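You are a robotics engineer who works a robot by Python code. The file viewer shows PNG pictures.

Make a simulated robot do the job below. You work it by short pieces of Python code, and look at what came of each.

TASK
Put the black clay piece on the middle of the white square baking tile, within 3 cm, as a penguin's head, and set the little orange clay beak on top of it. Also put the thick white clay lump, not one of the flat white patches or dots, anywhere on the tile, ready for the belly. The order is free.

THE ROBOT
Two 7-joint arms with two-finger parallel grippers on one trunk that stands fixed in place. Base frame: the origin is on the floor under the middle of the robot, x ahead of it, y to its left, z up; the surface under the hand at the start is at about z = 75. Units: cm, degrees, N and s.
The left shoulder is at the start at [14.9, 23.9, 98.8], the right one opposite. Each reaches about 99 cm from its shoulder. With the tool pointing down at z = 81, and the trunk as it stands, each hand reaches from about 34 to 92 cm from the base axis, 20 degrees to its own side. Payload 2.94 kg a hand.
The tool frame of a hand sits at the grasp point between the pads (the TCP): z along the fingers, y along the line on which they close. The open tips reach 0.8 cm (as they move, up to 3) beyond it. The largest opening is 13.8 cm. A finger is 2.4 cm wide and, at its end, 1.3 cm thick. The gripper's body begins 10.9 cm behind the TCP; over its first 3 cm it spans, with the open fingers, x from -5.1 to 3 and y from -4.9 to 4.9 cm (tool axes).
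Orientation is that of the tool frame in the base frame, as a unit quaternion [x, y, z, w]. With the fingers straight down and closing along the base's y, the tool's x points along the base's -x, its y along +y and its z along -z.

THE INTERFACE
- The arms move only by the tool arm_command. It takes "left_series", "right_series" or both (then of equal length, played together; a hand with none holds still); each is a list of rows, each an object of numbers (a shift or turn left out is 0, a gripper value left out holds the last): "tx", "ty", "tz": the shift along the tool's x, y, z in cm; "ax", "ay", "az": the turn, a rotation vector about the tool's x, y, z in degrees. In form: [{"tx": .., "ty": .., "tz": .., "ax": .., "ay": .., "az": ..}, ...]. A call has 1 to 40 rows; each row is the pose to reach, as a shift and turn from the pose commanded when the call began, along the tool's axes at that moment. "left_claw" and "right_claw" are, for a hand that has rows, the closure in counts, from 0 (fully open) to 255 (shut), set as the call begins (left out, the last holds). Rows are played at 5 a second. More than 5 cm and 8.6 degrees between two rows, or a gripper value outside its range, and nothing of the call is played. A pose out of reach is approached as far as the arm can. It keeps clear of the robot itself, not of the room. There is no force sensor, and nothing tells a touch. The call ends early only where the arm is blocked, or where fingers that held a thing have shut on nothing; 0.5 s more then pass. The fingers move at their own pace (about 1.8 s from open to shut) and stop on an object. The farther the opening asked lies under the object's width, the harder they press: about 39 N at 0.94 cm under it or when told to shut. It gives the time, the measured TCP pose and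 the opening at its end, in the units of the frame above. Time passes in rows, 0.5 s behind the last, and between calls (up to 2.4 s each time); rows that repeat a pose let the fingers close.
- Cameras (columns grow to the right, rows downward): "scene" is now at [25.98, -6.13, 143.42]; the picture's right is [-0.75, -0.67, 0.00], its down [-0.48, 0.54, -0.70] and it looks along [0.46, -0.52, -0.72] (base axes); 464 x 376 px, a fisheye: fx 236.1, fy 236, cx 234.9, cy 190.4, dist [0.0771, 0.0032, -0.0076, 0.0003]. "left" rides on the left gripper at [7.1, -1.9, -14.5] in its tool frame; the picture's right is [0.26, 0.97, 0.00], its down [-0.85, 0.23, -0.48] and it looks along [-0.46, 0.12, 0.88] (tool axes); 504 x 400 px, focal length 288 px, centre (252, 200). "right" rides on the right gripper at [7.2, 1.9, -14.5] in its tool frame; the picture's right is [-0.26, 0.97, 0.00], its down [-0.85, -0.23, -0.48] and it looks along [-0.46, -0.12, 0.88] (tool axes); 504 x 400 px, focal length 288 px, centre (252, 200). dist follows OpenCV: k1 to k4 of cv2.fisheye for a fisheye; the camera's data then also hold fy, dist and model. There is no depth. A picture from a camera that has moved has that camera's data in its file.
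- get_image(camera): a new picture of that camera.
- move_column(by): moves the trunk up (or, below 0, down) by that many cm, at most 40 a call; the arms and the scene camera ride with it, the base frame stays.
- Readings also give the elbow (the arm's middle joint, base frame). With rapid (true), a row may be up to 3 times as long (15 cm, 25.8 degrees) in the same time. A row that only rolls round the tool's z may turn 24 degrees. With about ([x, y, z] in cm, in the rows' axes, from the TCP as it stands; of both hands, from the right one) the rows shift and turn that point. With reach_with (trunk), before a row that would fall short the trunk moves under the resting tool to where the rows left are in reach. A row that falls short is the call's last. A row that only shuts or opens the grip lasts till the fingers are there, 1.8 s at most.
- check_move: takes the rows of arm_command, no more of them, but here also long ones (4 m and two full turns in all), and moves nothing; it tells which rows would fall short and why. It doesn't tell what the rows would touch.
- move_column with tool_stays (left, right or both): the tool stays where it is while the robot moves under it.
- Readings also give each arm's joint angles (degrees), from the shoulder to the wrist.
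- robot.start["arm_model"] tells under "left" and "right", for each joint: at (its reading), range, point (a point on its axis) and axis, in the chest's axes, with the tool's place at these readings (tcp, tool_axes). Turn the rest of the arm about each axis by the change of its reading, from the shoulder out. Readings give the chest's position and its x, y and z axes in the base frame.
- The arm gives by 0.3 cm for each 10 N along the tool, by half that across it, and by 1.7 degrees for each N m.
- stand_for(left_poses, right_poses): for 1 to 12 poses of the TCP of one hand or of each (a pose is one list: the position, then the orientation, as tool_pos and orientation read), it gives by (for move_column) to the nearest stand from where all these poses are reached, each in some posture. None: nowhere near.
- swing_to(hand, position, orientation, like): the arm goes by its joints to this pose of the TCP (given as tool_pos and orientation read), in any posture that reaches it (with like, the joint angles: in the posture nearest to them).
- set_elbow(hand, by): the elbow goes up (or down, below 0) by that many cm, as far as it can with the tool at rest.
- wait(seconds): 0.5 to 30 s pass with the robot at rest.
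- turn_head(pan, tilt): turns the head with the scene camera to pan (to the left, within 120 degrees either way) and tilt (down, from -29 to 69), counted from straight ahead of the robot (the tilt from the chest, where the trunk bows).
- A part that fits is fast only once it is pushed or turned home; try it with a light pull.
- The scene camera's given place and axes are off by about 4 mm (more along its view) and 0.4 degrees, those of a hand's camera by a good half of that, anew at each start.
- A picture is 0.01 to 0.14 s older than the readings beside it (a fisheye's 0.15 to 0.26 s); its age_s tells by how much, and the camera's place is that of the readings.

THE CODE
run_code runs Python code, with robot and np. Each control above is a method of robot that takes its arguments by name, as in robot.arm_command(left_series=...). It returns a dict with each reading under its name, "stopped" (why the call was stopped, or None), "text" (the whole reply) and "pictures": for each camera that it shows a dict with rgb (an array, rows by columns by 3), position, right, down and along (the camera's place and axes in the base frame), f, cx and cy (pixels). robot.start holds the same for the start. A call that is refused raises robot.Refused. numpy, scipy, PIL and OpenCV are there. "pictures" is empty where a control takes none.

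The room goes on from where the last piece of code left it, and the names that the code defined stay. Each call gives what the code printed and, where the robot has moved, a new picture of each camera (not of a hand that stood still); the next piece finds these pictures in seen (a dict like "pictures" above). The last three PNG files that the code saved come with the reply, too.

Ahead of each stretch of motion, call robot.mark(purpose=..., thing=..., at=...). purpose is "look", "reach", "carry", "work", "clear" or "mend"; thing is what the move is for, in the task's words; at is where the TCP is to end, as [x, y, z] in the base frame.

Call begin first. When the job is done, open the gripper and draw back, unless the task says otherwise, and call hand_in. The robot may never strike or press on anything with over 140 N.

Request:
begin()

```text
The code runs in /workdir/runs/start0.
t: 0.0
left_tool_pos: [51.0, -0.83, 101.1]
left_orientation: [-0.001, 1.0, 0.0, 0.0]
left_width: 13.8
left_joint angles: [118.0, 41.3, -44.4, 109.0, 119.0, -115.1, 104.7]
left_elbow: [49.87, 31.0, 110.91]
right_tool_pos: [48.95, -54.53, 100.67]
right_orientation: [0.0, 1.0, 0.0, 0.0]
right_width: 13.8
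right_joint angles: [45.0, 125.0, -9.4, 101.8, 126.7, -102.0, 17.6]
right_elbow: [14.4, -55.68, 117.39]
trunk travel left (down, up): [-14.0, 59.4]
chest position: [10.34, 0.07, 97.01]
chest axes: [[0.9582, 0.0001, -0.286], [0.0, 1.0, 0.0003], [0.286, -0.0003, 0.9582]]
head pan, tilt: [-48.3, 45.9]
at 0 s; pictures: scene, right, left
```

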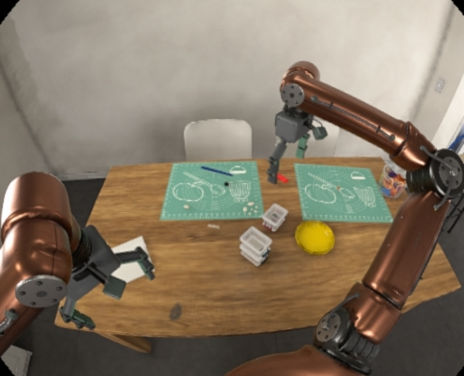

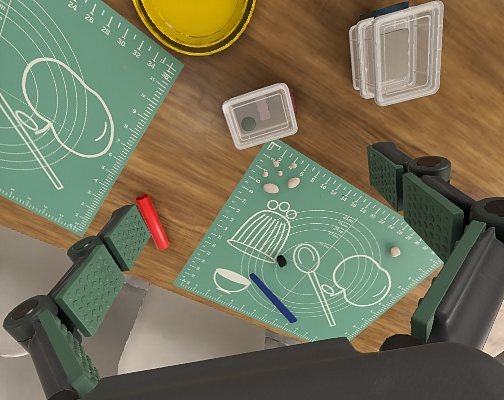

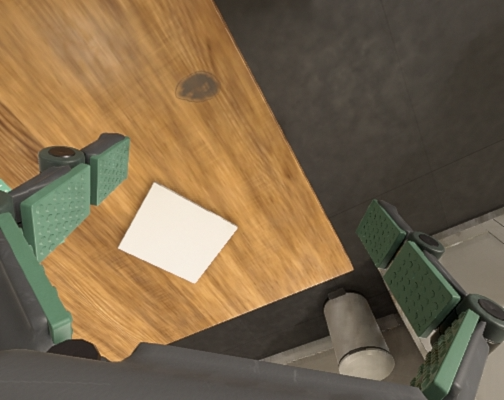

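```python
import cv2, numpy as np
from PIL import Image
S=robot.start
print(S.keys())
for k,p in S['pictures'].items():
    print(k,{a:(b if a!='rgb' else b.shape) for a,b in p.items()})
print(S['arm_model'])
def crop(p,box,sc,name):
    im=Image.fromarray(np.asarray(p['rgb']).astype(np.uint8)).crop(box)
    im=im.resize((im.width*sc,im.height*sc),Image.BICUBIC); im.save(name)
P=S['pictures']
crop(P['right'],(170,120,450,350),4,'a.png')
crop(P['scene'],(100,140,340,300),5,'b.png')
```

```text
dict_keys(['stopped', 'text', 't', 'left_tool_pos', 'left_orientation', 'left_width', 'left_joint angles', 'left_elbow', 'right_tool_pos', 'right_orientation', 'right_width', 'right_joint angles', 'right_elbow', 'trunk travel left (down, up)', 'chest position', 'chest axes', 'head pan, tilt', 'pictures', 'arm_model'])
scene {'position': array([ 25.98,  -6.13, 143.42]), 'right': array([-7.469e-01, -6.650e-01,  1.000e-04]), 'down': array([-0.4777,  0.5365, -0.6957]), 'along': array([ 0.4625, -0.5196, -0.7184]), 'f': 236.1, 'cx': 234.9, 'cy': 190.4, 'fy': 236.0, 'dist': array([ 0.0771,  0.0032, -0.0076,  0.0003]), 'model': 'fisheye', 'age_s': 0.25, 'rgb': (376, 464, 3)}
right {'position': array([ 41.76, -52.5 , 115.25]), 'right': array([2.618e-01, 9.651e-01, 4.000e-04]), 'down': array([ 0.8487, -0.2304,  0.4761]), 'along': array([ 0.4596, -0.1243, -0.8794]), 'f': 288.3, 'cx': 252.0, 'cy': 200.0, 'age_s': 0.03, 'rgb': (400, 504, 3)}
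left {'position': array([ 43.9 ,  -2.93, 115.64]), 'right': array([-0.2634,  0.9647,  0.001 ]), 'down': array([0.8485, 0.2311, 0.4761]), 'along': array([ 0.4591,  0.1261, -0.8794]), 'f': 288.3, 'cx': 252.0, 'cy': 200.0, 'age_s': 0.042, 'rgb': (400, 504, 3)}
{'left': {'at': [117.98, 41.27, -44.41, 108.96, 118.99, -115.06, 104.72], 'range': [[-66.0, 170.0], [-23.0, 147.0], [-147.0, 147.0], [2.0, 144.0], [-164.0, 164.0], [-115.0, 115.0], [-172.0, 172.0]], 'point': [[1.96, 17.53, 0.0], [3.89, 23.97, 3.07], [12.94, 26.93, 9.02], [33.8, 31.18, 24.63], [32.36, 21.42, 30.54], [30.43, -0.83, 40.35], [32.0, -0.84, 35.08]], 'axis': [[0.0, -0.9554, -0.2952], [-0.4696, -0.2607, 0.8435], [-0.806, -0.2633, -0.5301], [0.586, -0.4811, -0.6521], [0.3406, 0.8764, -0.3405], [-0.9271, 0.2529, -0.2765], [-0.2858, 0.0001, 0.9583]], 'slides': [False, False, False, False, False, False, False], 'tcp': [37.78, -0.84, 15.73], 'tool_axes': [[-0.9583, -0.0012, -0.2858], [-0.0012, 1.0, -0.0005], [0.2858, -0.0001, -0.9583]]}, 'right': {'at': [44.98, 125.03, -9.35, 101.77, 126.66, -101.97, 17.57], 'range': [[-66.0, 170.0], [-23.0, 147.0], [-147.0, 147.0], [2.0, 144.0], [-164.0, 164.0], [-115.0, 115.0], [-172.0, 172.0]], 'point': [[1.95, -17.46, 0.01], [3.5, -24.67, 0.63], [1.06, -34.16, 6.11], [-2.06, -55.91, 20.74], [7.01, -55.18, 27.78], [28.52, -54.46, 39.28], [30.09, -54.47, 34.01]], 'axis': [[-0.0002, -0.9552, 0.2958], [-0.7071, -0.2091, -0.6756], [-0.2169, -0.8452, 0.4885], [-0.5493, 0.5193, 0.6547], [0.8343, 0.296, 0.4651], [0.2896, -0.9532, 0.0872], [0.2859, -0.0008, -0.9583]], 'slides': [False, False, False, False, False, False, False], 'tcp': [35.86, -54.48, 14.65], 'tool_axes': [[-0.9583, -0.0006, -0.2859], [-0.0004, 1.0, -0.0009], [0.2859, -0.0008, -0.9583]]}}
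at 0 s; pictures: a.png, b.png
```

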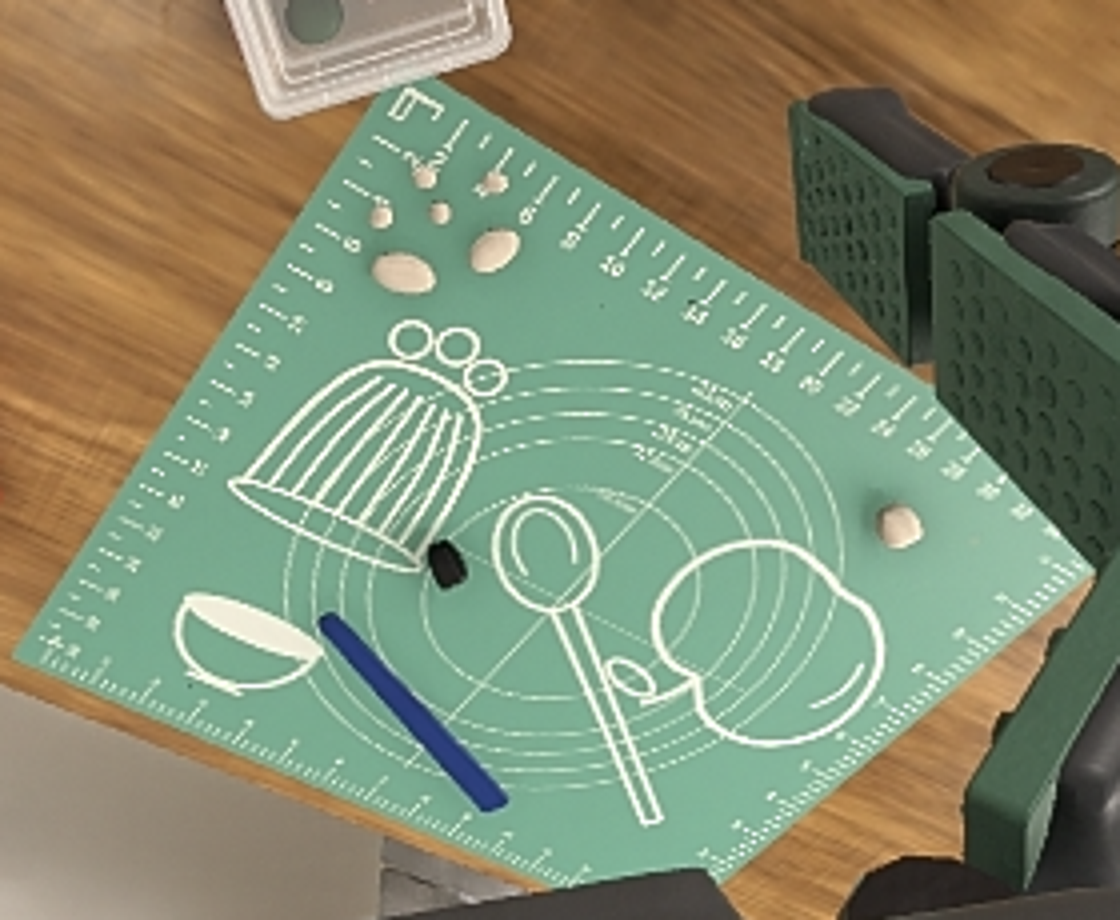

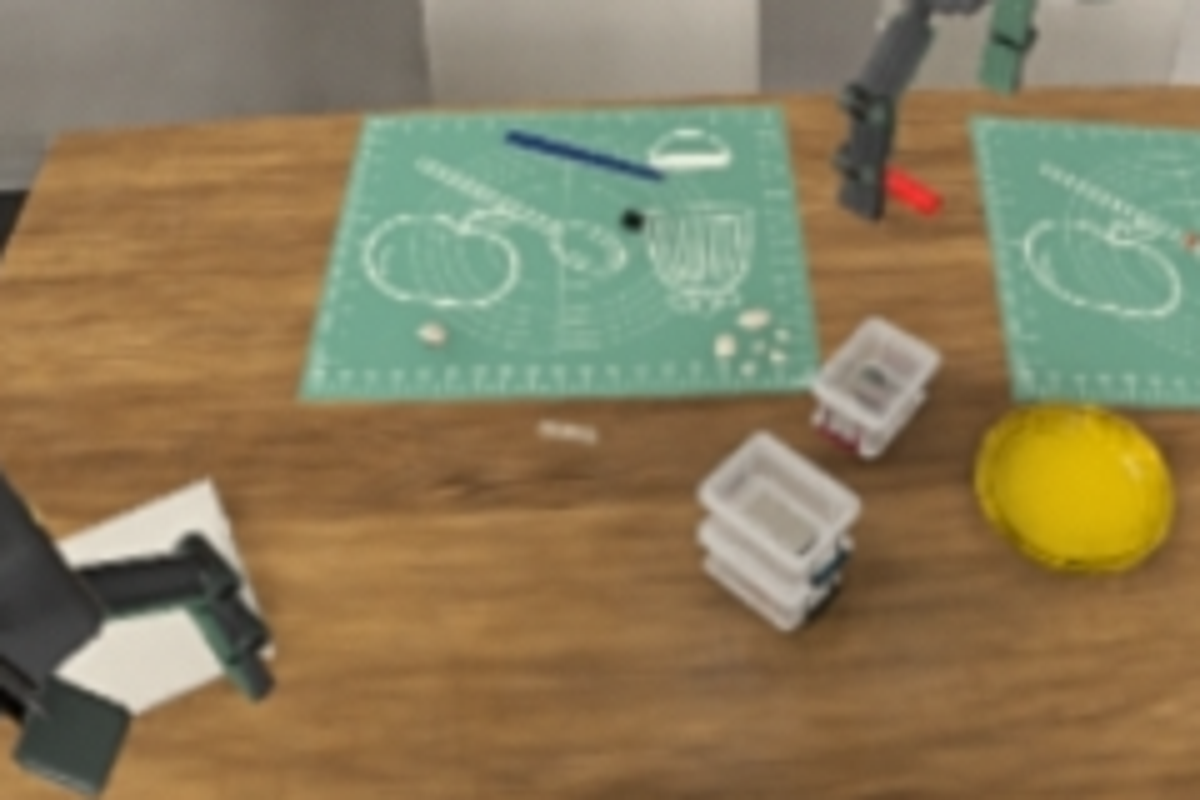

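```python
crop(P['scene'],(280,150,410,240),8,'a.png')
crop(P['right'],(0,0,200,250),4,'b.png')
crop(P['left'],(100,165,260,300),6,'c.png')
def ray(p,u,v):
    if p.get('model')=='fisheye':
        K=np.array([[p['f'],0,p['cx']],[0,p['fy'],p['cy']],[0,0,1.]])
        x,y=cv2.fisheye.undistortPoints(np.array([[[u,v]]],float),K,np.array(p['dist'],float))[0,0]
    else:
        x=(u-p['cx'])/p['f'];y=(v-p['cy'])/p['f']
    d=x*np.array(p['right'])+y*np.array(p['down'])+np.array(p['along'])
    return np.array(p['position'],float),d/np.linalg.norm(d)
def onz(p,u,v,z):
    o,d=ray(p,u,v);return o+d*(z-o[2])/d[2]
def tri(obs):
    A=np.zeros((3,3));b=np.zeros(3);R=[]
    for p,u,v in obs:
        o,d=ray(p,u,v);M=np.eye(3)-np.outer(d,d);A+=M;b+=M@o;R.append((o,M))
    x=np.linalg.solve(A,b)
    return x,[round(float(np.linalg.norm(M@(x-o))),2) for o,M in R]
def proj(p,X):
    r=np.array(X,float)-p['position'];x,y,z=r@p['right'],r@p['down'],r@p['along']
    if p.get('model')=='fisheye':
        K=np.array([[p['f'],0,p['cx']],[0,p['fy'],p['cy']],[0,0,1.]])
        return cv2.fisheye.distortPoints(np.array([[[x/z,y/z]]]),K,np.array(p['dist'],float))[0,0]
    return np.array([p['cx']+p['f']*x/z,p['cy']+p['f']*y/z])
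np.set_printoptions(precision=2,suppress=True)
def c2(u,v,box,sc): return (box[0]+u/sc-0.5, box[1]+v/sc-0.5)
print('black',tri([(P['right'],*c2(447,565,(170,120),4)),(P['scene'],*c2(632,220,(100,140),5))]))
print('white',tri([(P['right'],*c2(900,526,(170,120),4)),(P['scene'],*c2(432,333,(100,140),5))]))
print('matcorner',tri([(P['right'],*c2(14,658,(170,120),4)),(P['scene'],*c2(781,104,(100,140),5))]))
print('matcorner2',tri([(P['right'],*c2(1095,570,(170,120),4)),(P['scene'],*c2(300,400,(100,140),5))]))
for uv in [(155,183),(238,227),(195,283),(118,248)]: print(onz(P['left'],*uv,75.5))
print('tile',tri([(P['left'],118,248),(P['scene'],*c2(210,478,(100,140),5))]))
print('orange',onz(P['scene'],338,188,75.5))
```

```text
black (array([ 75.84, -56.32,  74.93]), [0.26, 0.26])
white (array([ 78.58, -36.84,  75.29]), [0.25, 0.25])
matcorner (array([ 76.63, -77.59,  74.21]), [0.25, 0.25])
matcorner2 (array([ 84.65, -27.1 ,  72.52]), [1.4, 1.4])
[ 65.91 -12.31  75.5 ]
[70.41  1.92 75.5 ]
[84.74 -2.83 75.5 ]
[ 80.14 -17.16  75.5 ]
tile (array([ 78.56, -16.61,  77.12]), [0.1, 0.1])
orange [ 37.88 -85.5   75.5 ]
at 0 s; pictures: a.png, b.png, c.png
```

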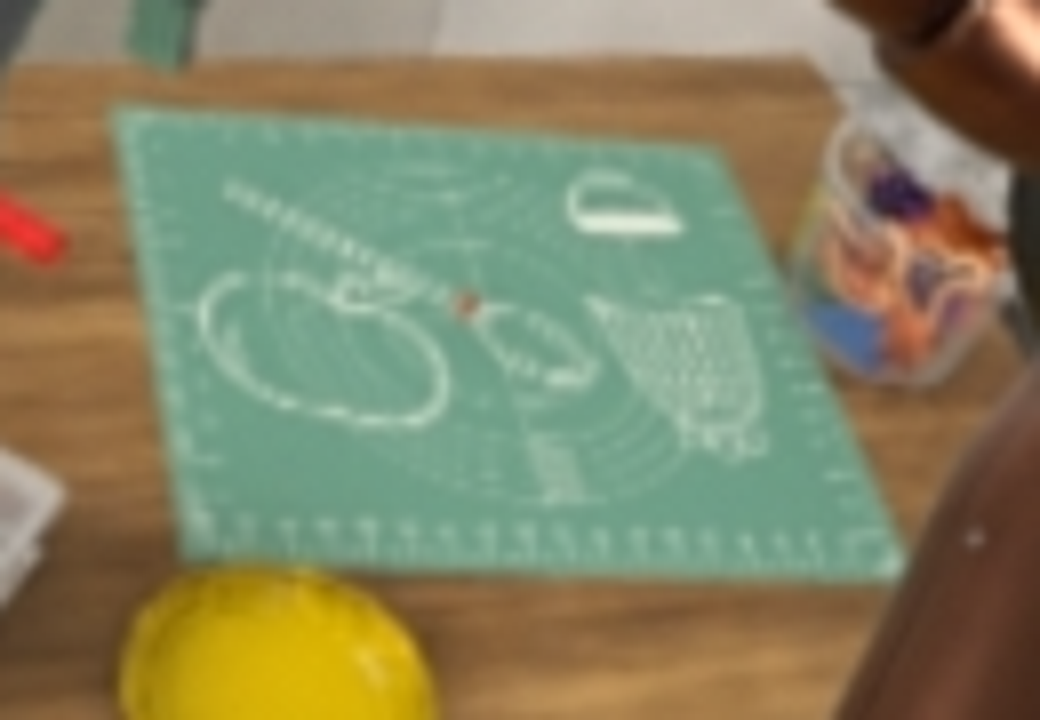

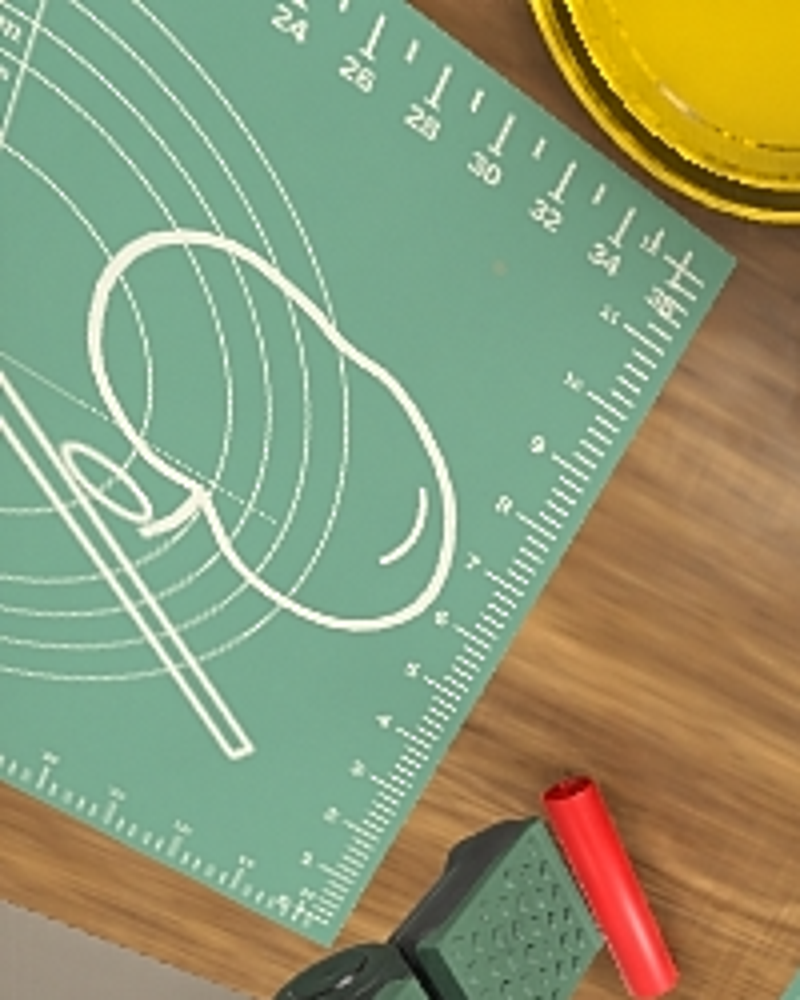

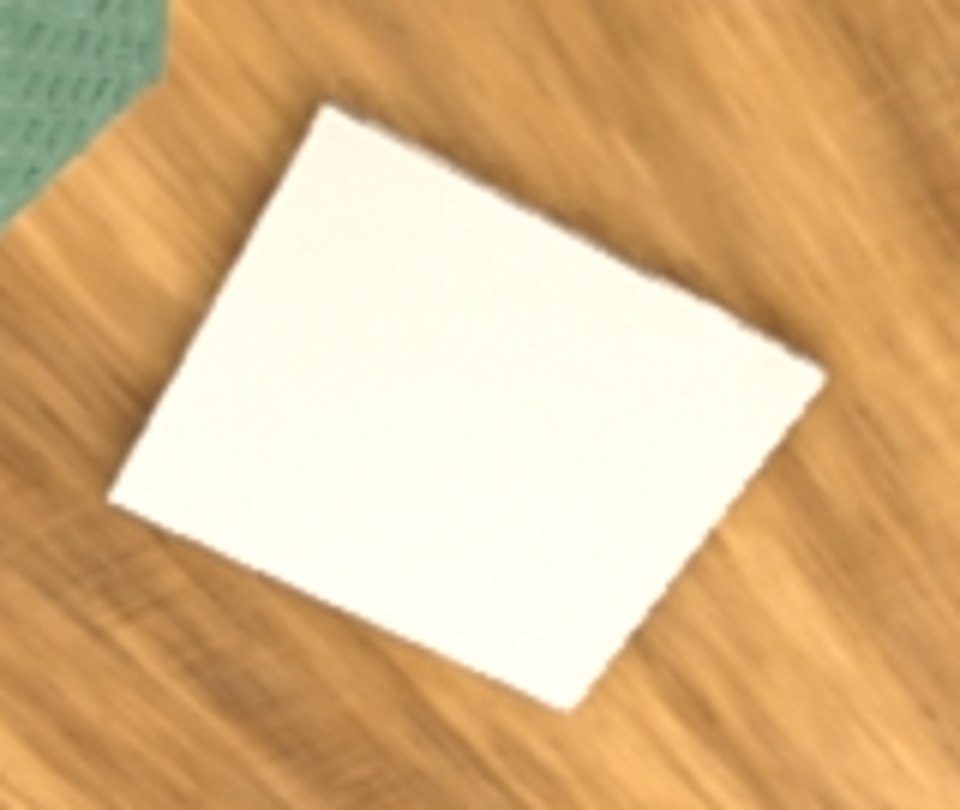

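```python
from scipy.spatial.transform import Rotation as Rot, Slerp
def cropg(p,box,sc,name,g=1.0):
    a=np.asarray(p['rgb']).astype(float)/255
    im=Image.fromarray((a**g*255).astype(np.uint8)).crop(box)
    im=im.resize((im.width*sc,im.height*sc),Image.BICUBIC); im.save(name)
cropg(P['right'],(262,241,302,281),20,'a.png',0.6)
cropg(P['right'],(375,231,415,271),20,'b.png',1.2)
def Rdown(yaw,tilt=0):
    # yaw about base z from the start orientation; tilt about tool y
    return Rot.from_euler('z',yaw,degrees=True)*Rot.from_quat([0,1,0,0])*Rot.from_euler('y',tilt,degrees=True)
cur={'right':(np.array(S['right_tool_pos']),Rot.from_quat(S['right_orientation'])),'left':(np.array(S['left_tool_pos']),Rot.from_quat(S['left_orientation']))}
def row(p0,R0,p,R):
    t=R0.inv().apply(np.array(p)-p0);a=(R0.inv()*R).as_rotvec(degrees=True)
    return dict(tx=float(t[0]),ty=float(t[1]),tz=float(t[2]),ax=float(a[0]),ay=float(a[1]),az=float(a[2]))
def chk(hand,poses):
    p0,R0=cur[hand]
    r=robot.check_move(**{hand+'_series':[row(p0,R0,p,R) for p,R in poses]});print(r['text'])
for yaw in (0,-30,30):
    chk('right',[([75.8,-56.3,86],Rdown(yaw)),([75.8,-56.3,78],Rdown(yaw)),([75.8,-56.3,86],Rdown(yaw)),([75.3,-7.6,86],Rdown(yaw)),([75.3,-7.6,78.5],Rdown(yaw)),([38,-85.5,95],Rdown(yaw-30)),([38,-85.5,78],Rdown(yaw-30))])
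# open finger tips in tool frame
def tool_ray(p,hand,u,v):
    o,d=ray(p,u,v);p0,R0=cur[hand];return R0.inv().apply(o-p0),R0.inv().apply(d)
for uv in [c2(790,103,(170,120),4),c2(800,258,(170,120),4)]:
    o,d=tool_ray(P['right'],'right',*uv);print(o,o+d*(6.9-o[1])/d[1])
for uv in [c2(540,818,(0,0),4),c2(607,935,(0,0),4)]:
    o,d=tool_ray(P['right'],'right',*uv);print(o+d*(-6.9-o[1])/d[1])
print(onz(P['scene'],213,226,75))
```

```text
every row is in reach
every row is in reach
every row is in reach
[  7.19   2.03 -14.58] [0.75 6.9  0.93]
[  7.19   2.03 -14.58] [-1.78  6.9   1.07]
[ 0.94 -6.9   0.39]
[-1.33 -6.9   0.51]
[ 64.14 -37.33  75.  ]
at 0 s; pictures: scene, a.png, b.png
```

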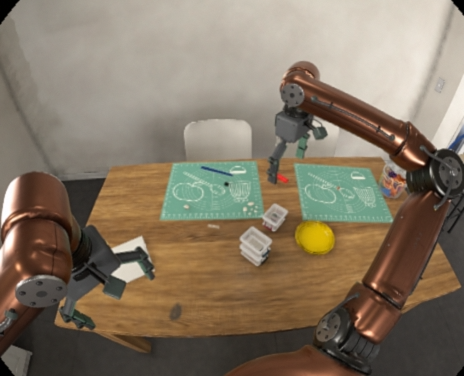

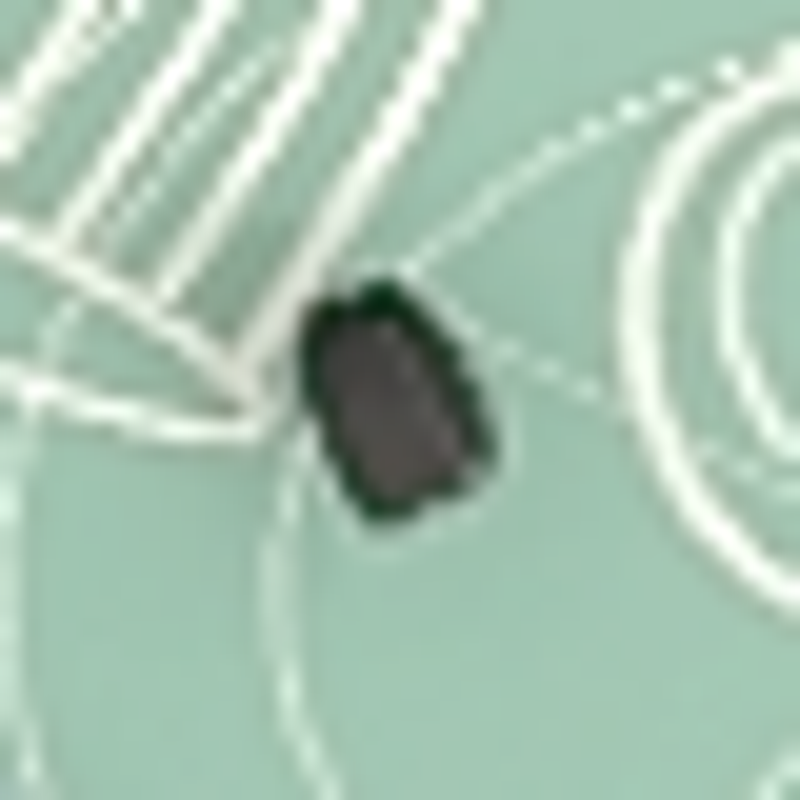

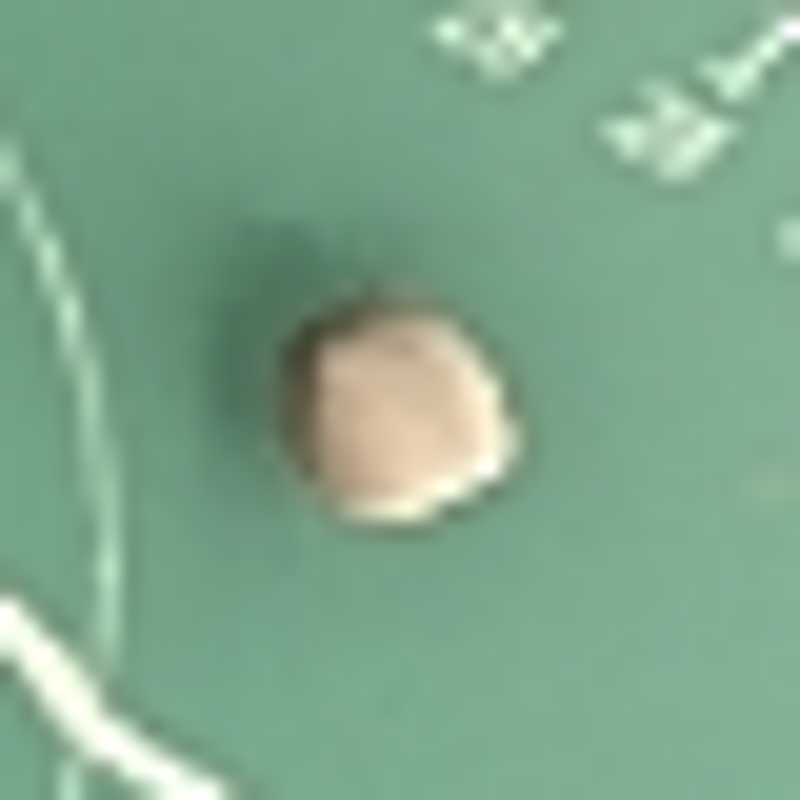

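```python
last={}
def plan(hand,way,step=3.5,astep=7.0,minrows=2):
    p0,R0=cur[hand]
    pts=[p0]+[np.array(w[0],float) for w in way];Rs=[R0]+[w[1] for w in way]
    seg=[max(np.linalg.norm(pts[i+1]-pts[i])/step,np.degrees((Rs[i].inv()*Rs[i+1]).magnitude())/astep,1e-6) for i in range(len(way))]
    cum=np.r_[0,np.cumsum(seg)];L=cum[-1]
    n=max(minrows,int(np.ceil(L))+ (3 if L>2 else 1))
    w=np.array([min(1,(i+1)/2.5,(n-i)/3.0) for i in range(n)]);s=np.cumsum(w)/w.sum()*L
    while np.max(np.diff(np.r_[0,s]))>1.15:
        n+=1;w=np.array([min(1,(i+1)/2.5,(n-i)/3.0) for i in range(n)]);s=np.cumsum(w)/w.sum()*L
    s=np.clip(s,0,L)
    sl=Slerp(cum,Rot.concatenate(Rs));A=np.array(pts)
    return [row(p0,R0,np.array([np.interp(x,cum,A[:,k]) for k in range(3)]),sl(x)) for x in s]
def go(hand,way,claw=None,**k):
    global last
    rows=plan(hand,way,**k);a={hand+'_series':rows}
    if claw is not None:a[hand+'_claw']=int(claw)
    r=robot.arm_command(**a);last=r
    if r['stopped']: cur[hand]=(np.array(r[hand+'_tool_pos']),Rot.from_quat(r[hand+'_orientation']))
    else: cur[hand]=(np.array(way[-1][0],float),way[-1][1])
    print(len(rows),'rows');print(r['text']);return r
def grip(hand,claw):
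    global last
    r=robot.arm_command(**{hand+'_series':[dict(tx=0)],hand+'_claw':int(claw)});last=r;print(r['text']);return r
robot.mark(purpose='reach',thing='black clay piece',at=[75.8,-56.3,84.5])
r=go('right',[([66,-55.7,94],Rdown(0)),([73,-56.1,88.5],Rdown(0)),([75.8,-56.3,84.5],Rdown(0))],claw=185)
```

```text
13 rows
t: 5.6
left_tool_pos: [51.01, -0.83, 101.09]
left_orientation: [-0.001, 1.0, 0.0, -0.001]
left_width: 13.8
left_joint angles: [117.9, 41.3, -44.5, 109.0, 118.9, -115.0, 104.7]
left_elbow: [49.66, 31.27, 111.1]
right_tool_pos: [75.62, -56.23, 84.59]
right_orientation: [-0.001, 1.0, -0.001, 0.0]
right_width: 3.84
right_joint angles: [100.1, 73.2, -70.7, 57.0, 95.7, -98.7, 7.0]
right_elbow: [40.71, -50.79, 104.68]
right joints allow a turn about the tool's z of: [160.0, -180.0]
trunk travel left (down, up): [-14.0, 59.4]
chest position: [10.34, -0.05, 97.04]
chest axes: [[0.9585, 0.0001, -0.2852], [0.0, 1.0, 0.0003], [0.2852, -0.0003, 0.9585]]
head pan, tilt: [-48.3, 45.9]
at 6 s; pictures: scene, right
```

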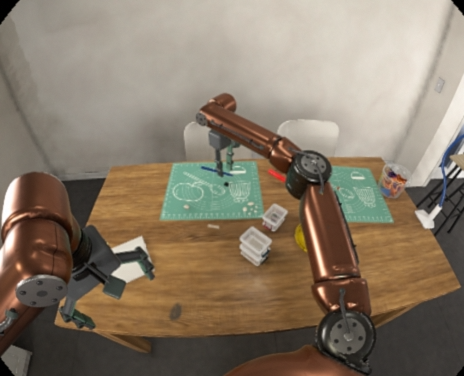

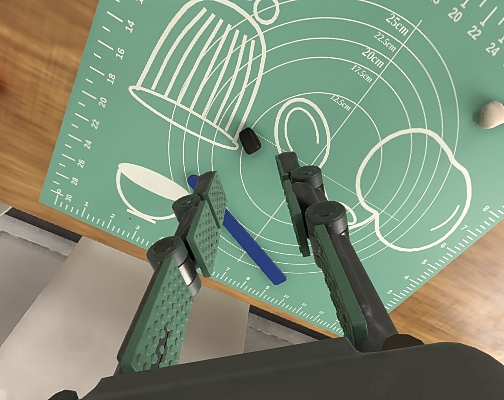

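```python
P1=dict(seen);p1=P1['right'];print({a:b for a,b in p1.items() if a!='rgb'})
cropg(p1,(228,118,272,162),20,'a.png',0.55)
cropg(p1,(170,130,330,250),7,'b.png',0.8)
# mat height by plane sweep between the two right views
def ortho(p,x0,x1,y0,y1,z,res):
    xs=np.arange(x0,x1,res);ys=np.arange(y0,y1,res)
    X,Y=np.meshgrid(xs,ys,indexing='ij');R=np.stack([X,Y,np.full_like(X,z)],-1)-p['position']
    zc=R@p['along'];u=p['cx']+p['f']*(R@p['right'])/zc;v=p['cy']+p['f']*(R@p['down'])/zc
    return cv2.remap(np.asarray(p['rgb']).astype(np.uint8),(u-0.5).astype(np.float32),(v-0.5).astype(np.float32),cv2.INTER_CUBIC)
for z in np.arange(74,76.01,0.2):
    a=ortho(P['right'],68,82,-66,-44,z,0.05)[...,0].astype(np.float32);b=ortho(p1,68,82,-66,-44,z,0.05)[...,0].astype(np.float32)
    (dx,dy),resp=cv2.phaseCorrelate(cv2.GaussianBlur(a,(0,0),2),cv2.GaussianBlur(b,(0,0),2))
    print(round(z,2),round(np.corrcoef(a.ravel(),b.ravel())[0,1],3),round(dy*.05,2),round(dx*.05,2),round(resp,3))
```

```text
{'position': array([ 68.55, -54.27,  99.15]), 'right': array([ 0.26,  0.97, -0.  ]), 'down': array([ 0.85, -0.23,  0.48]), 'along': array([ 0.46, -0.13, -0.88]), 'f': 288.3, 'cx': 252.0, 'cy': 200.0, 'age_s': 0.032}
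74.0 0.145 -0.02 0.11 0.015
74.2 0.122 -0.1 -0.24 -0.008
74.4 0.122 0.22 0.22 0.006
74.6 0.144 0.03 -0.11 -0.019
74.8 0.181 -0.03 -0.07 -0.02
75.0 0.25 0.02 -0.14 -0.03
75.2 0.381 -0.09 -0.02 0.092
75.4 0.526 -0.03 -0.06 0.286
75.6 0.58 0.01 -0.05 0.283
75.8 0.521 0.06 -0.03 0.123
76.0 0.42 0.12 0.03 0.011
at 6 s; pictures: a.png, b.png
```

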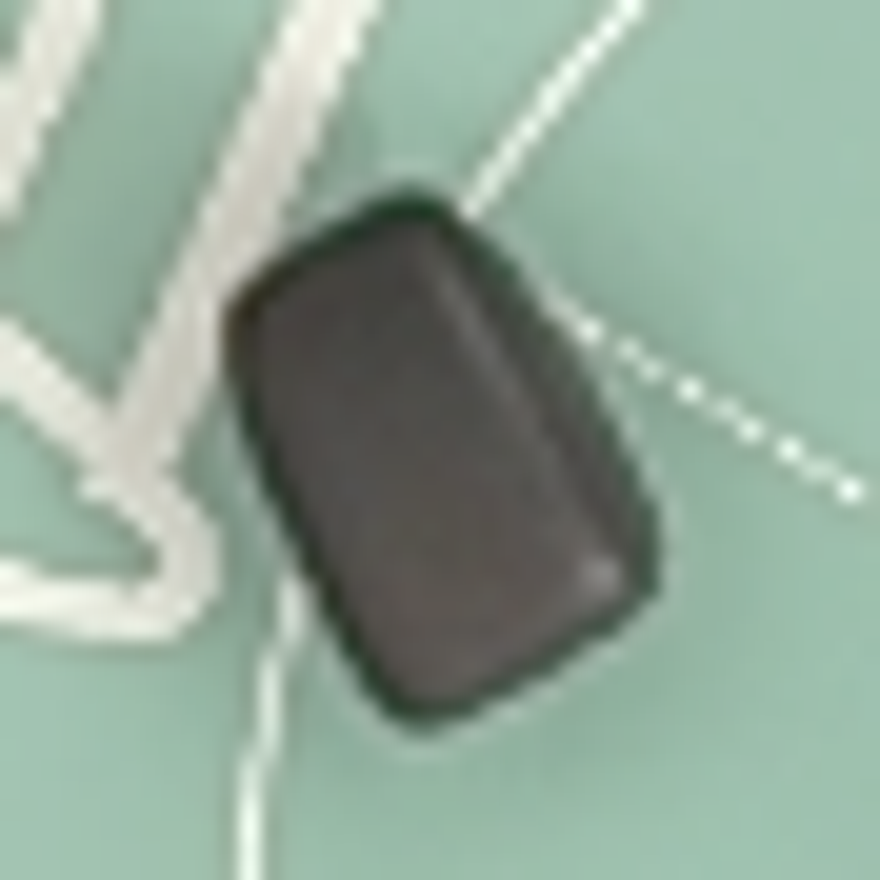

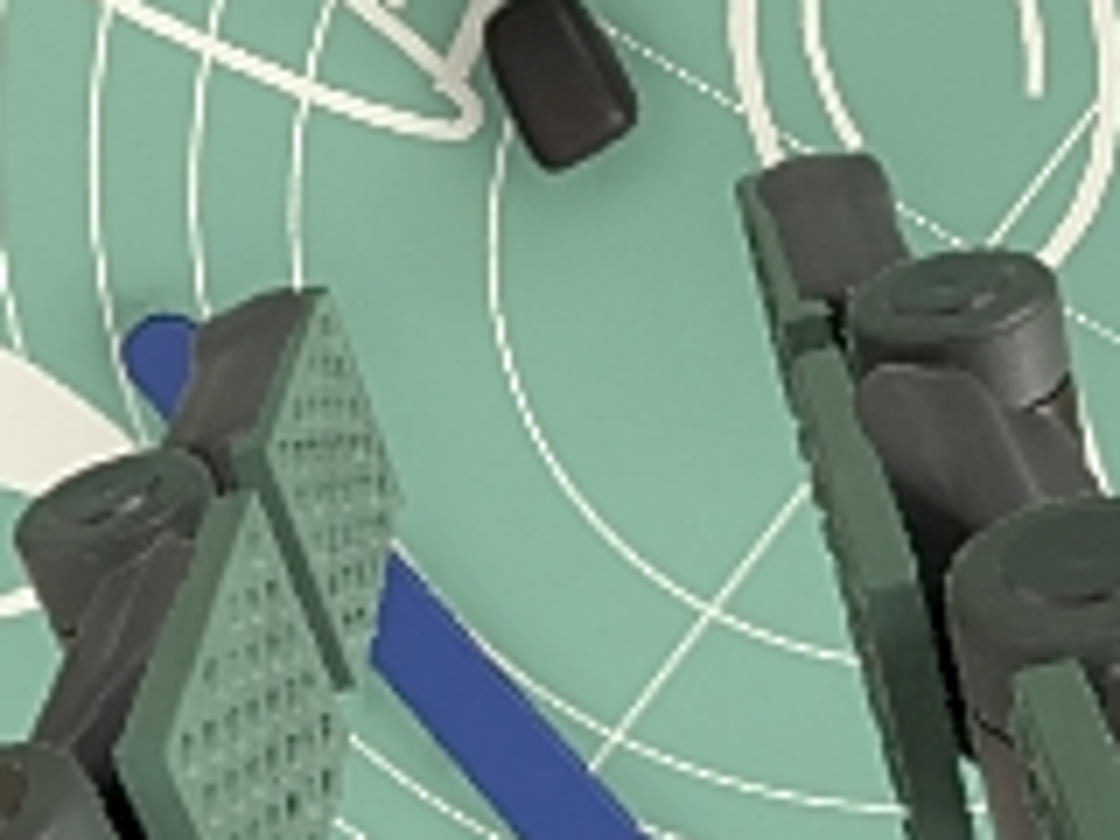

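```python
from scipy.optimize import least_squares
T0=(np.array(S['right_tool_pos']),Rot.from_quat(S['right_orientation']))
T1=(np.array(last['right_tool_pos']),Rot.from_quat(last['right_orientation']))
def camR(p): return np.array([p['right'],p['down'],p['along']]).T
for p,T in((P['right'],T0),(p1,T1)):
    print(T[1].inv().apply(p['position']-T[0]));print(np.round(T[1].inv().as_matrix()@camR(p),4).tolist())
def matches(pa,pb,x0,x1,y0,y1,z,res=0.05,w=24,s=12,thr=0.85):
    A=ortho(pa,x0,x1,y0,y1,z,res);B=ortho(pb,x0,x1,y0,y1,z,res)
    a=cv2.GaussianBlur(A[...,0].astype(np.float32),(0,0),1.2);b=cv2.GaussianBlur(B[...,0].astype(np.float32),(0,0),1.8)
    pts=cv2.goodFeaturesToTrack(b,300,0.03,20,blockSize=15)[:,0].astype(int);out=[]
    for j,i in pts:
        if min(i,j)<w+s or i>=a.shape[0]-w-s or j>=a.shape[1]-w-s: continue
        if min(A[i-w:i+w+1,j-w:j+w+1,1].min(),B[i-w:i+w+1,j-w:j+w+1,1].min())<105: continue
        m=cv2.matchTemplate(a[i-w-s:i+w+s+1,j-w-s:j+w+s+1],b[i-w:i+w+1,j-w:j+w+1],cv2.TM_CCOEFF_NORMED)
        k,l=np.unravel_index(m.argmax(),m.shape)
        if m.max()<thr or min(k,l)==0 or max(k,l)==2*s: continue
        dk=0.5*(m[k-1,l]-m[k+1,l])/(m[k-1,l]-2*m[k,l]+m[k+1,l]);dl=0.5*(m[k,l-1]-m[k,l+1])/(m[k,l-1]-2*m[k,l]+m[k,l+1])
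        Xb=[x0+i*res,y0+j*res,z];Xa=[x0+(i+k-s+dk)*res,y0+(j+l-s+dl)*res,z]
        out.append((proj(pa,Xa),proj(pb,Xb)))
    return out,A,B
M01,A,B=matches(P['right'],p1,62,92,-76,-34,75.55);print(len(M01))
Image.fromarray(np.vstack([A,B])).save('a.png')
def corr(p,rv,t=(0,0,0)):
    q=dict(p);R=camR(p);q['position']=p['position']+R@np.array(t);R=R@Rot.from_rotvec(rv,degrees=True).as_matrix()
    q['right'],q['down'],q['along']=R.T;return q
def res(x):
    a=corr(P['right'],x[:3]);b=corr(p1,x[:3])
    return np.r_[np.concatenate([(onz(a,*m[0],x[3])-onz(b,*m[1],x[3]))[:2]-x[4:6] for m in M01])/0.04,x[:3]/0.25,x[4:6]/0.05]
o=least_squares(res,[0,0,0,75.5,0,0],loss='soft_l1');print(o.x,np.sqrt(np.diag(np.linalg.inv(o.jac.T@o.jac))),np.std(o.fun))
rv=o.x[:3]
def tips(p,T,uvL,uvR,w):
    def f(x):
        return np.r_[proj(p,T[0]+T[1].apply([x[0],x[1]-w/2,x[2]]))-uvL,proj(p,T[0]+T[1].apply([x[0],x[1]+w/2,x[2]]))-uvR]
    o=least_squares(f,[1,0,2]);return o.x,o.fun
def c3(u,v,box,sc): return np.array((box[0]+u/sc, box[1]+v/sc))
for R_ in ([0,0,0],rv):
    print(tips(corr(p1,R_),T1,c3(328,290,(170,130),7),c3(738,185,(170,130),7),3.84))
    print(tips(corr(P['right'],R_),T0,c3(540,818,(0,0),4),c3(790,103,(170,120),4),13.8))
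```

```text
[  7.19   2.03 -14.58]
[[-0.2618, -0.8487, -0.4596], [0.9651, -0.2304, -0.1243], [-0.0004, -0.4761, 0.8794]]
[  7.07   1.95 -14.56]
[[-0.263, -0.8485, -0.4591], [0.9648, -0.2308, -0.1266], [0.0015, -0.4762, 0.8793]]
78
[ 0.26 -0.21  0.16 75.21 -0.    0.02] [0.04 0.06 0.11 0.03 0.05 0.05] 0.4303074720382405
(array([ 0.74, -0.21,  2.51]), array([ 0.,  0., -0., -0.]))
(array([ 0.85, -0.09,  0.57]), array([-0.08, -0.32,  0.07,  0.29]))
(array([ 0.84, -0.25,  2.53]), array([ 0.03,  0.12, -0.03, -0.12]))
(array([ 0.93, -0.13,  0.59]), array([ 0.04,  0.14, -0.03, -0.13]))
at 6 s; pictures: a.png
```

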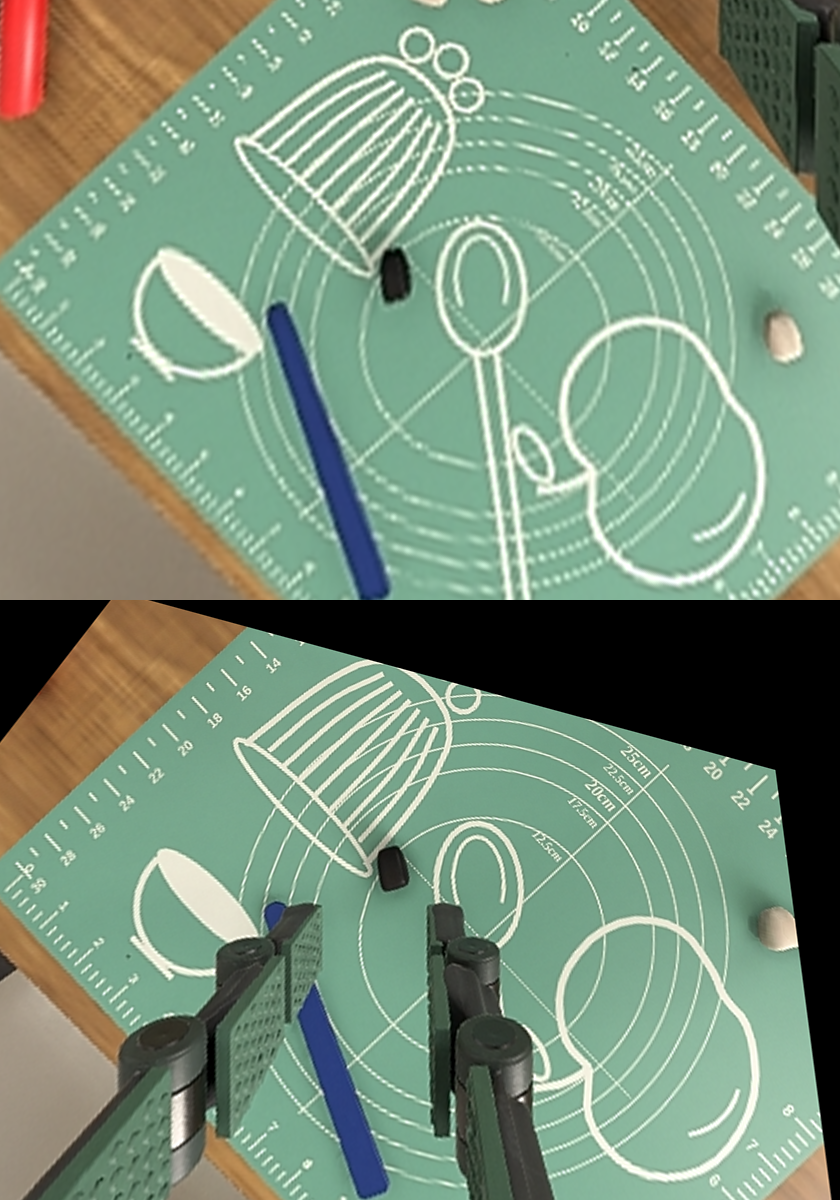

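```python
CM_t=np.array([7.17,1.95,-14.55]);CM_R=Rot.from_matrix(np.array([[-0.2618,-0.8487,-0.4596],[0.9651,-0.2304,-0.1243],[-0.0004,-0.4761,0.8794]]))
def toolT(p):
    R=Rot.from_matrix(camR(p))*CM_R.inv();return p['position']-R.apply(CM_t),R
q0=corr(P['right'],rv);q1=corr(p1,rv);TT1=toolT(p1);print(TT1[0],(TT1[1]*Rdown(0).inv()).as_rotvec(degrees=True))
x,_=tips(q1,TT1,c3(328,290,(170,130),7),c3(738,185,(170,130),7),3.84);print(x)
print(tips(q0,toolT(P['right']),c3(540,818,(0,0),4),c3(790,103,(170,120),4),13.8))
def intool(q,T,uv,ax,val):
    o,d=ray(q,*uv);o=T[1].inv().apply(o-T[0]);d=T[1].inv().apply(d);return o+d*(val-o[ax])/d[ax]
for uv in [(402,500),(265,450),(355,685)]: print(intool(q1,TT1,c3(*uv,(170,130),7),1,x[1]-1.92))
b0=(262,241);b1=(228,118)
print(tri([(q0,*c3(378,525,b0,20)),(q1,*c3(415,735,b1,20))]),tri([(q0,*c3(497,470,b0,20)),(q1,*c3(658,590,b1,20))]))
for uv,z in [((222,315),75.8),((415,185),75.5),((660,585),76.1),((412,735),76.2),((600,572),76.35),((430,260),76.35),((275,520),76.1),((585,350),75.8)]:
    print(uv,onz(q1,*c3(*uv,b1,20),z))
print('centre',tri([(q0,*c3(395,400,b0,20)),(q1,*c3(440,458,b1,20))]))
Image.fromarray((( ortho(q1,73,78,-59,-54,75.9,0.00625)/255.)**0.55*255).astype(np.uint8)).save('a.png')
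cropg(p1,(464,92,504,136),18,'b.png',1.0)
```

```text
[ 75.72 -56.27  84.61] [-0.22  0.02  0.04]
[ 0.93 -0.2   2.56]
(array([ 0.91, -0.21,  0.62]), array([ 0.04,  0.14, -0.03, -0.13]))
[-1.29 -2.12  2.5 ]
[ 1.17 -2.12 -1.1 ]
[-0.98 -2.12 -1.14]
(array([ 76.21, -56.79,  76.15]), [0.0, 0.0]) (array([ 75.87, -55.65,  76.16]), [0.0, 0.0])
(222, 315) [ 74.39 -57.1   75.8 ]
(415, 185) [ 74.15 -56.22  75.5 ]
(660, 585) [ 75.87 -55.64  76.1 ]
(412, 735) [ 76.19 -56.79  76.2 ]
(600, 572) [ 75.67 -55.85  76.35]
(430, 260) [ 74.26 -56.17  76.35]
(275, 520) [ 75.19 -57.09  76.1 ]
(585, 350) [ 74.92 -55.7   75.8 ]
centre (array([ 75.21, -56.39,  75.75]), [0.01, 0.01])
at 6 s; pictures: a.png, b.png
```

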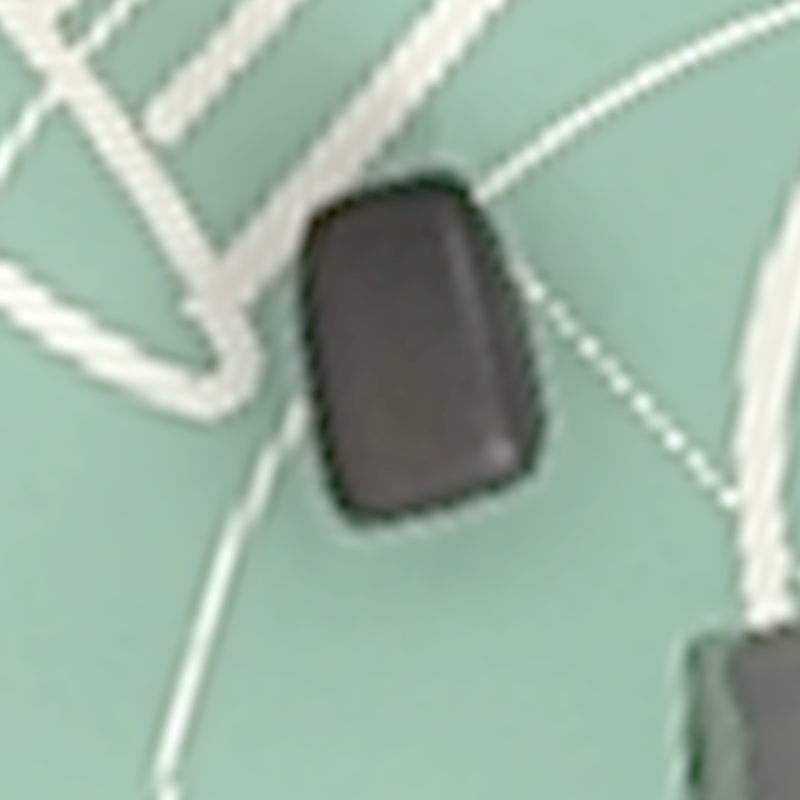

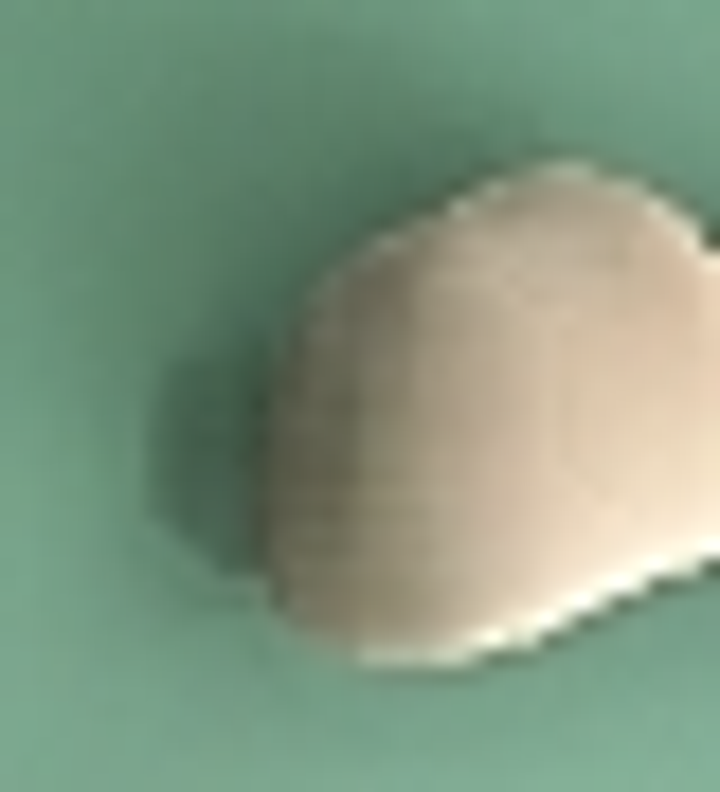

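```python
robot.mark(purpose='reach',thing='black clay piece',at=[75.03,-56.25,78.15])
r=go('right',[([75.15,-56.25,81.5],Rdown(10)),([75.03,-56.25,79.3],Rdown(12))],claw=200,step=2.0,astep=5)
```

```text
7 rows
t: 7.5
left_tool_pos: [51.01, -0.83, 101.11]
left_orientation: [-0.001, 1.0, 0.0, -0.001]
left_width: 13.8
left_joint angles: [118.0, 41.3, -44.4, 108.9, 119.0, -115.1, 104.7]
left_elbow: [49.77, 31.06, 111.08]
right_tool_pos: [74.9, -56.29, 79.26]
right_orientation: [-0.105, 0.994, -0.002, -0.001]
right_width: 2.89
right_joint angles: [95.3, 75.9, -72.2, 63.7, 97.3, -92.7, -2.4]
right_elbow: [39.08, -52.34, 102.89]
right joints allow a turn about the tool's z of: [170.0, -170.0]
trunk travel left (down, up): [-14.0, 59.4]
chest position: [10.38, -0.08, 96.91]
chest axes: [[0.9582, 0.0001, -0.2861], [0.0, 1.0, 0.0004], [0.2861, -0.0003, 0.9582]]
head pan, tilt: [-48.3, 45.9]
at 7 s; pictures: scene, right
```

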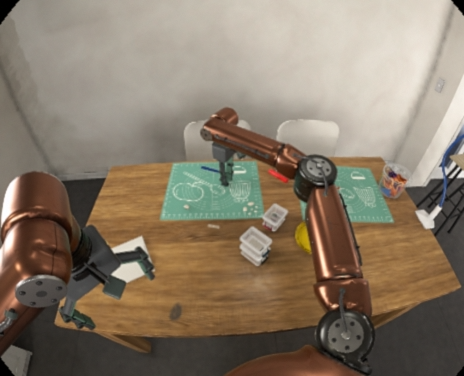

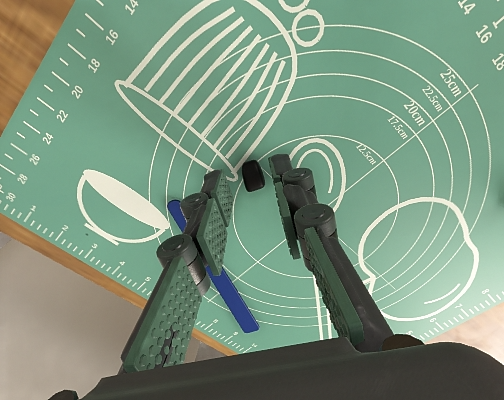

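```python
p2=seen['right'];q2=corr(p2,rv);TT2=toolT(p2);print(TT2[0],(TT2[1]*Rdown(12).inv()).as_rotvec(degrees=True))
cropg(p2,(200,140,310,220),10,'a.png',0.7)
M12,A,B=matches(q1,q2,62,92,-76,-34,75.2);print(len(M12))
Z=np.array([tri([(q1,*m[0]),(q2,*m[1])])[0] for m in M12]);print(np.median(Z[:,2]))
def res(x): return np.concatenate([(onz(q1,*m[0],x[0])-onz(q2,*m[1],x[0]))[:2]-x[1:3] for m in M12])
o=least_squares(res,[75,0,0],loss='soft_l1',f_scale=0.03);print(o.x,np.std(o.fun))
```

```text
[ 74.84 -56.29  79.31] [-0.27  0.12  0.15]
56
75.33398006369084
[74.46 -0.12 -0.15] 0.014553561380533644
at 7 s; pictures: a.png
```

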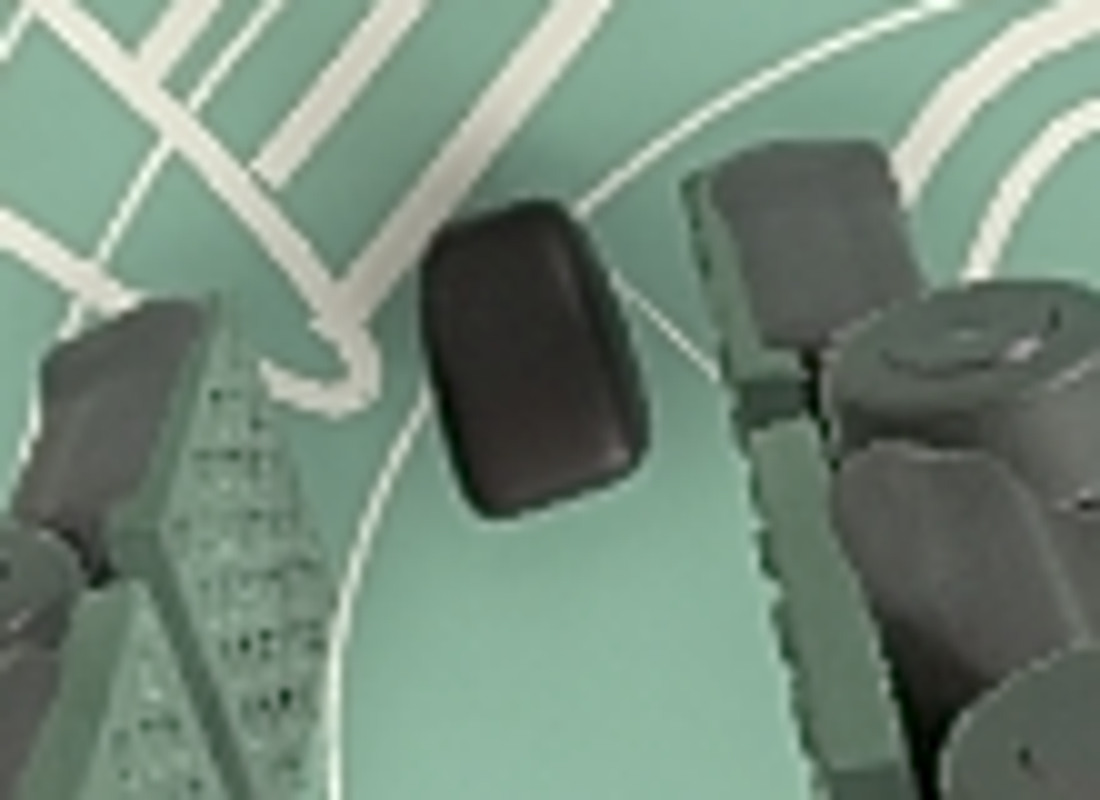

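```python
def pert(q,e):
    q=dict(q);q['position']=q['position']+e[:3];R=Rot.from_rotvec(e[3:6],degrees=True).as_matrix()@camR(q);q['right'],q['down'],q['along']=R.T;return q
def onzv(p,UV,z):
    UV=np.array(UV);d=np.c_[(UV[:,0]-p['cx'])/p['f'],(UV[:,1]-p['cy'])/p['f'],np.ones(len(UV))]@camR(p).T
    return p['position']+d*((z-p['position'][2])/d[:,2])[:,None]
views=[P['right'],p1,p2];pairs=[(0,1,M01),(1,2,M12)]
def cams(x): return [pert(corr(v,x[:3]),x[4+6*i:10+6*i]) for i,v in enumerate(views)]
def res(x):
    C=cams(x);r=[x[:3]/0.25]
    for i in range(len(views)): r+= [x[4+6*i:7+6*i]/0.07,x[7+6*i:10+6*i]/0.12]
    for a,b,M in pairs: r.append(((onzv(C[a],[m[0] for m in M],x[3])-onzv(C[b],[m[1] for m in M],x[3]))[:,:2]/0.025).ravel())
    return np.concatenate(r)
x0=np.zeros(4+6*len(views));x0[3]=75.2
o=least_squares(res,x0,loss='soft_l1');print(o.x,np.sqrt(np.diag(np.linalg.inv(o.jac.T@o.jac)))[:4])
C=cams(o.x);zm=o.x[3];print('cam height',C[2]['position'][2]-zm)
rv=o.x[:3].copy();q2=corr(p2,rv)
xt,_=tips(q2,TT2,c3(226,290,(200,140),10),c3(682,180,(200,140),10),2.89);print(xt,_)
hh=C[2]['position'][2]-zm
print('mat in tool z',hh-14.55)
print('piece centre in tool',intool(q2,TT2,c3(532,358,(200,140),10),2,hh-14.55-0.57))
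```

```text
[ 0.15 -0.03  0.17 75.12 -0.01 -0.02 -0.01 -0.    0.09  0.04  0.05  0.06
 -0.05  0.04  0.01 -0.02 -0.04 -0.02  0.08 -0.01 -0.06 -0.05] [0.1  0.11 0.18 0.11]
cam height 18.826616869896228
[ 1.11 -0.12  2.05] [ 0.1   0.39 -0.1  -0.38]
mat in tool z 4.276616869896227
piece centre in tool [-0.51 -0.05  3.71]
at 7 s; pictures: none, as the robot has not moved
```

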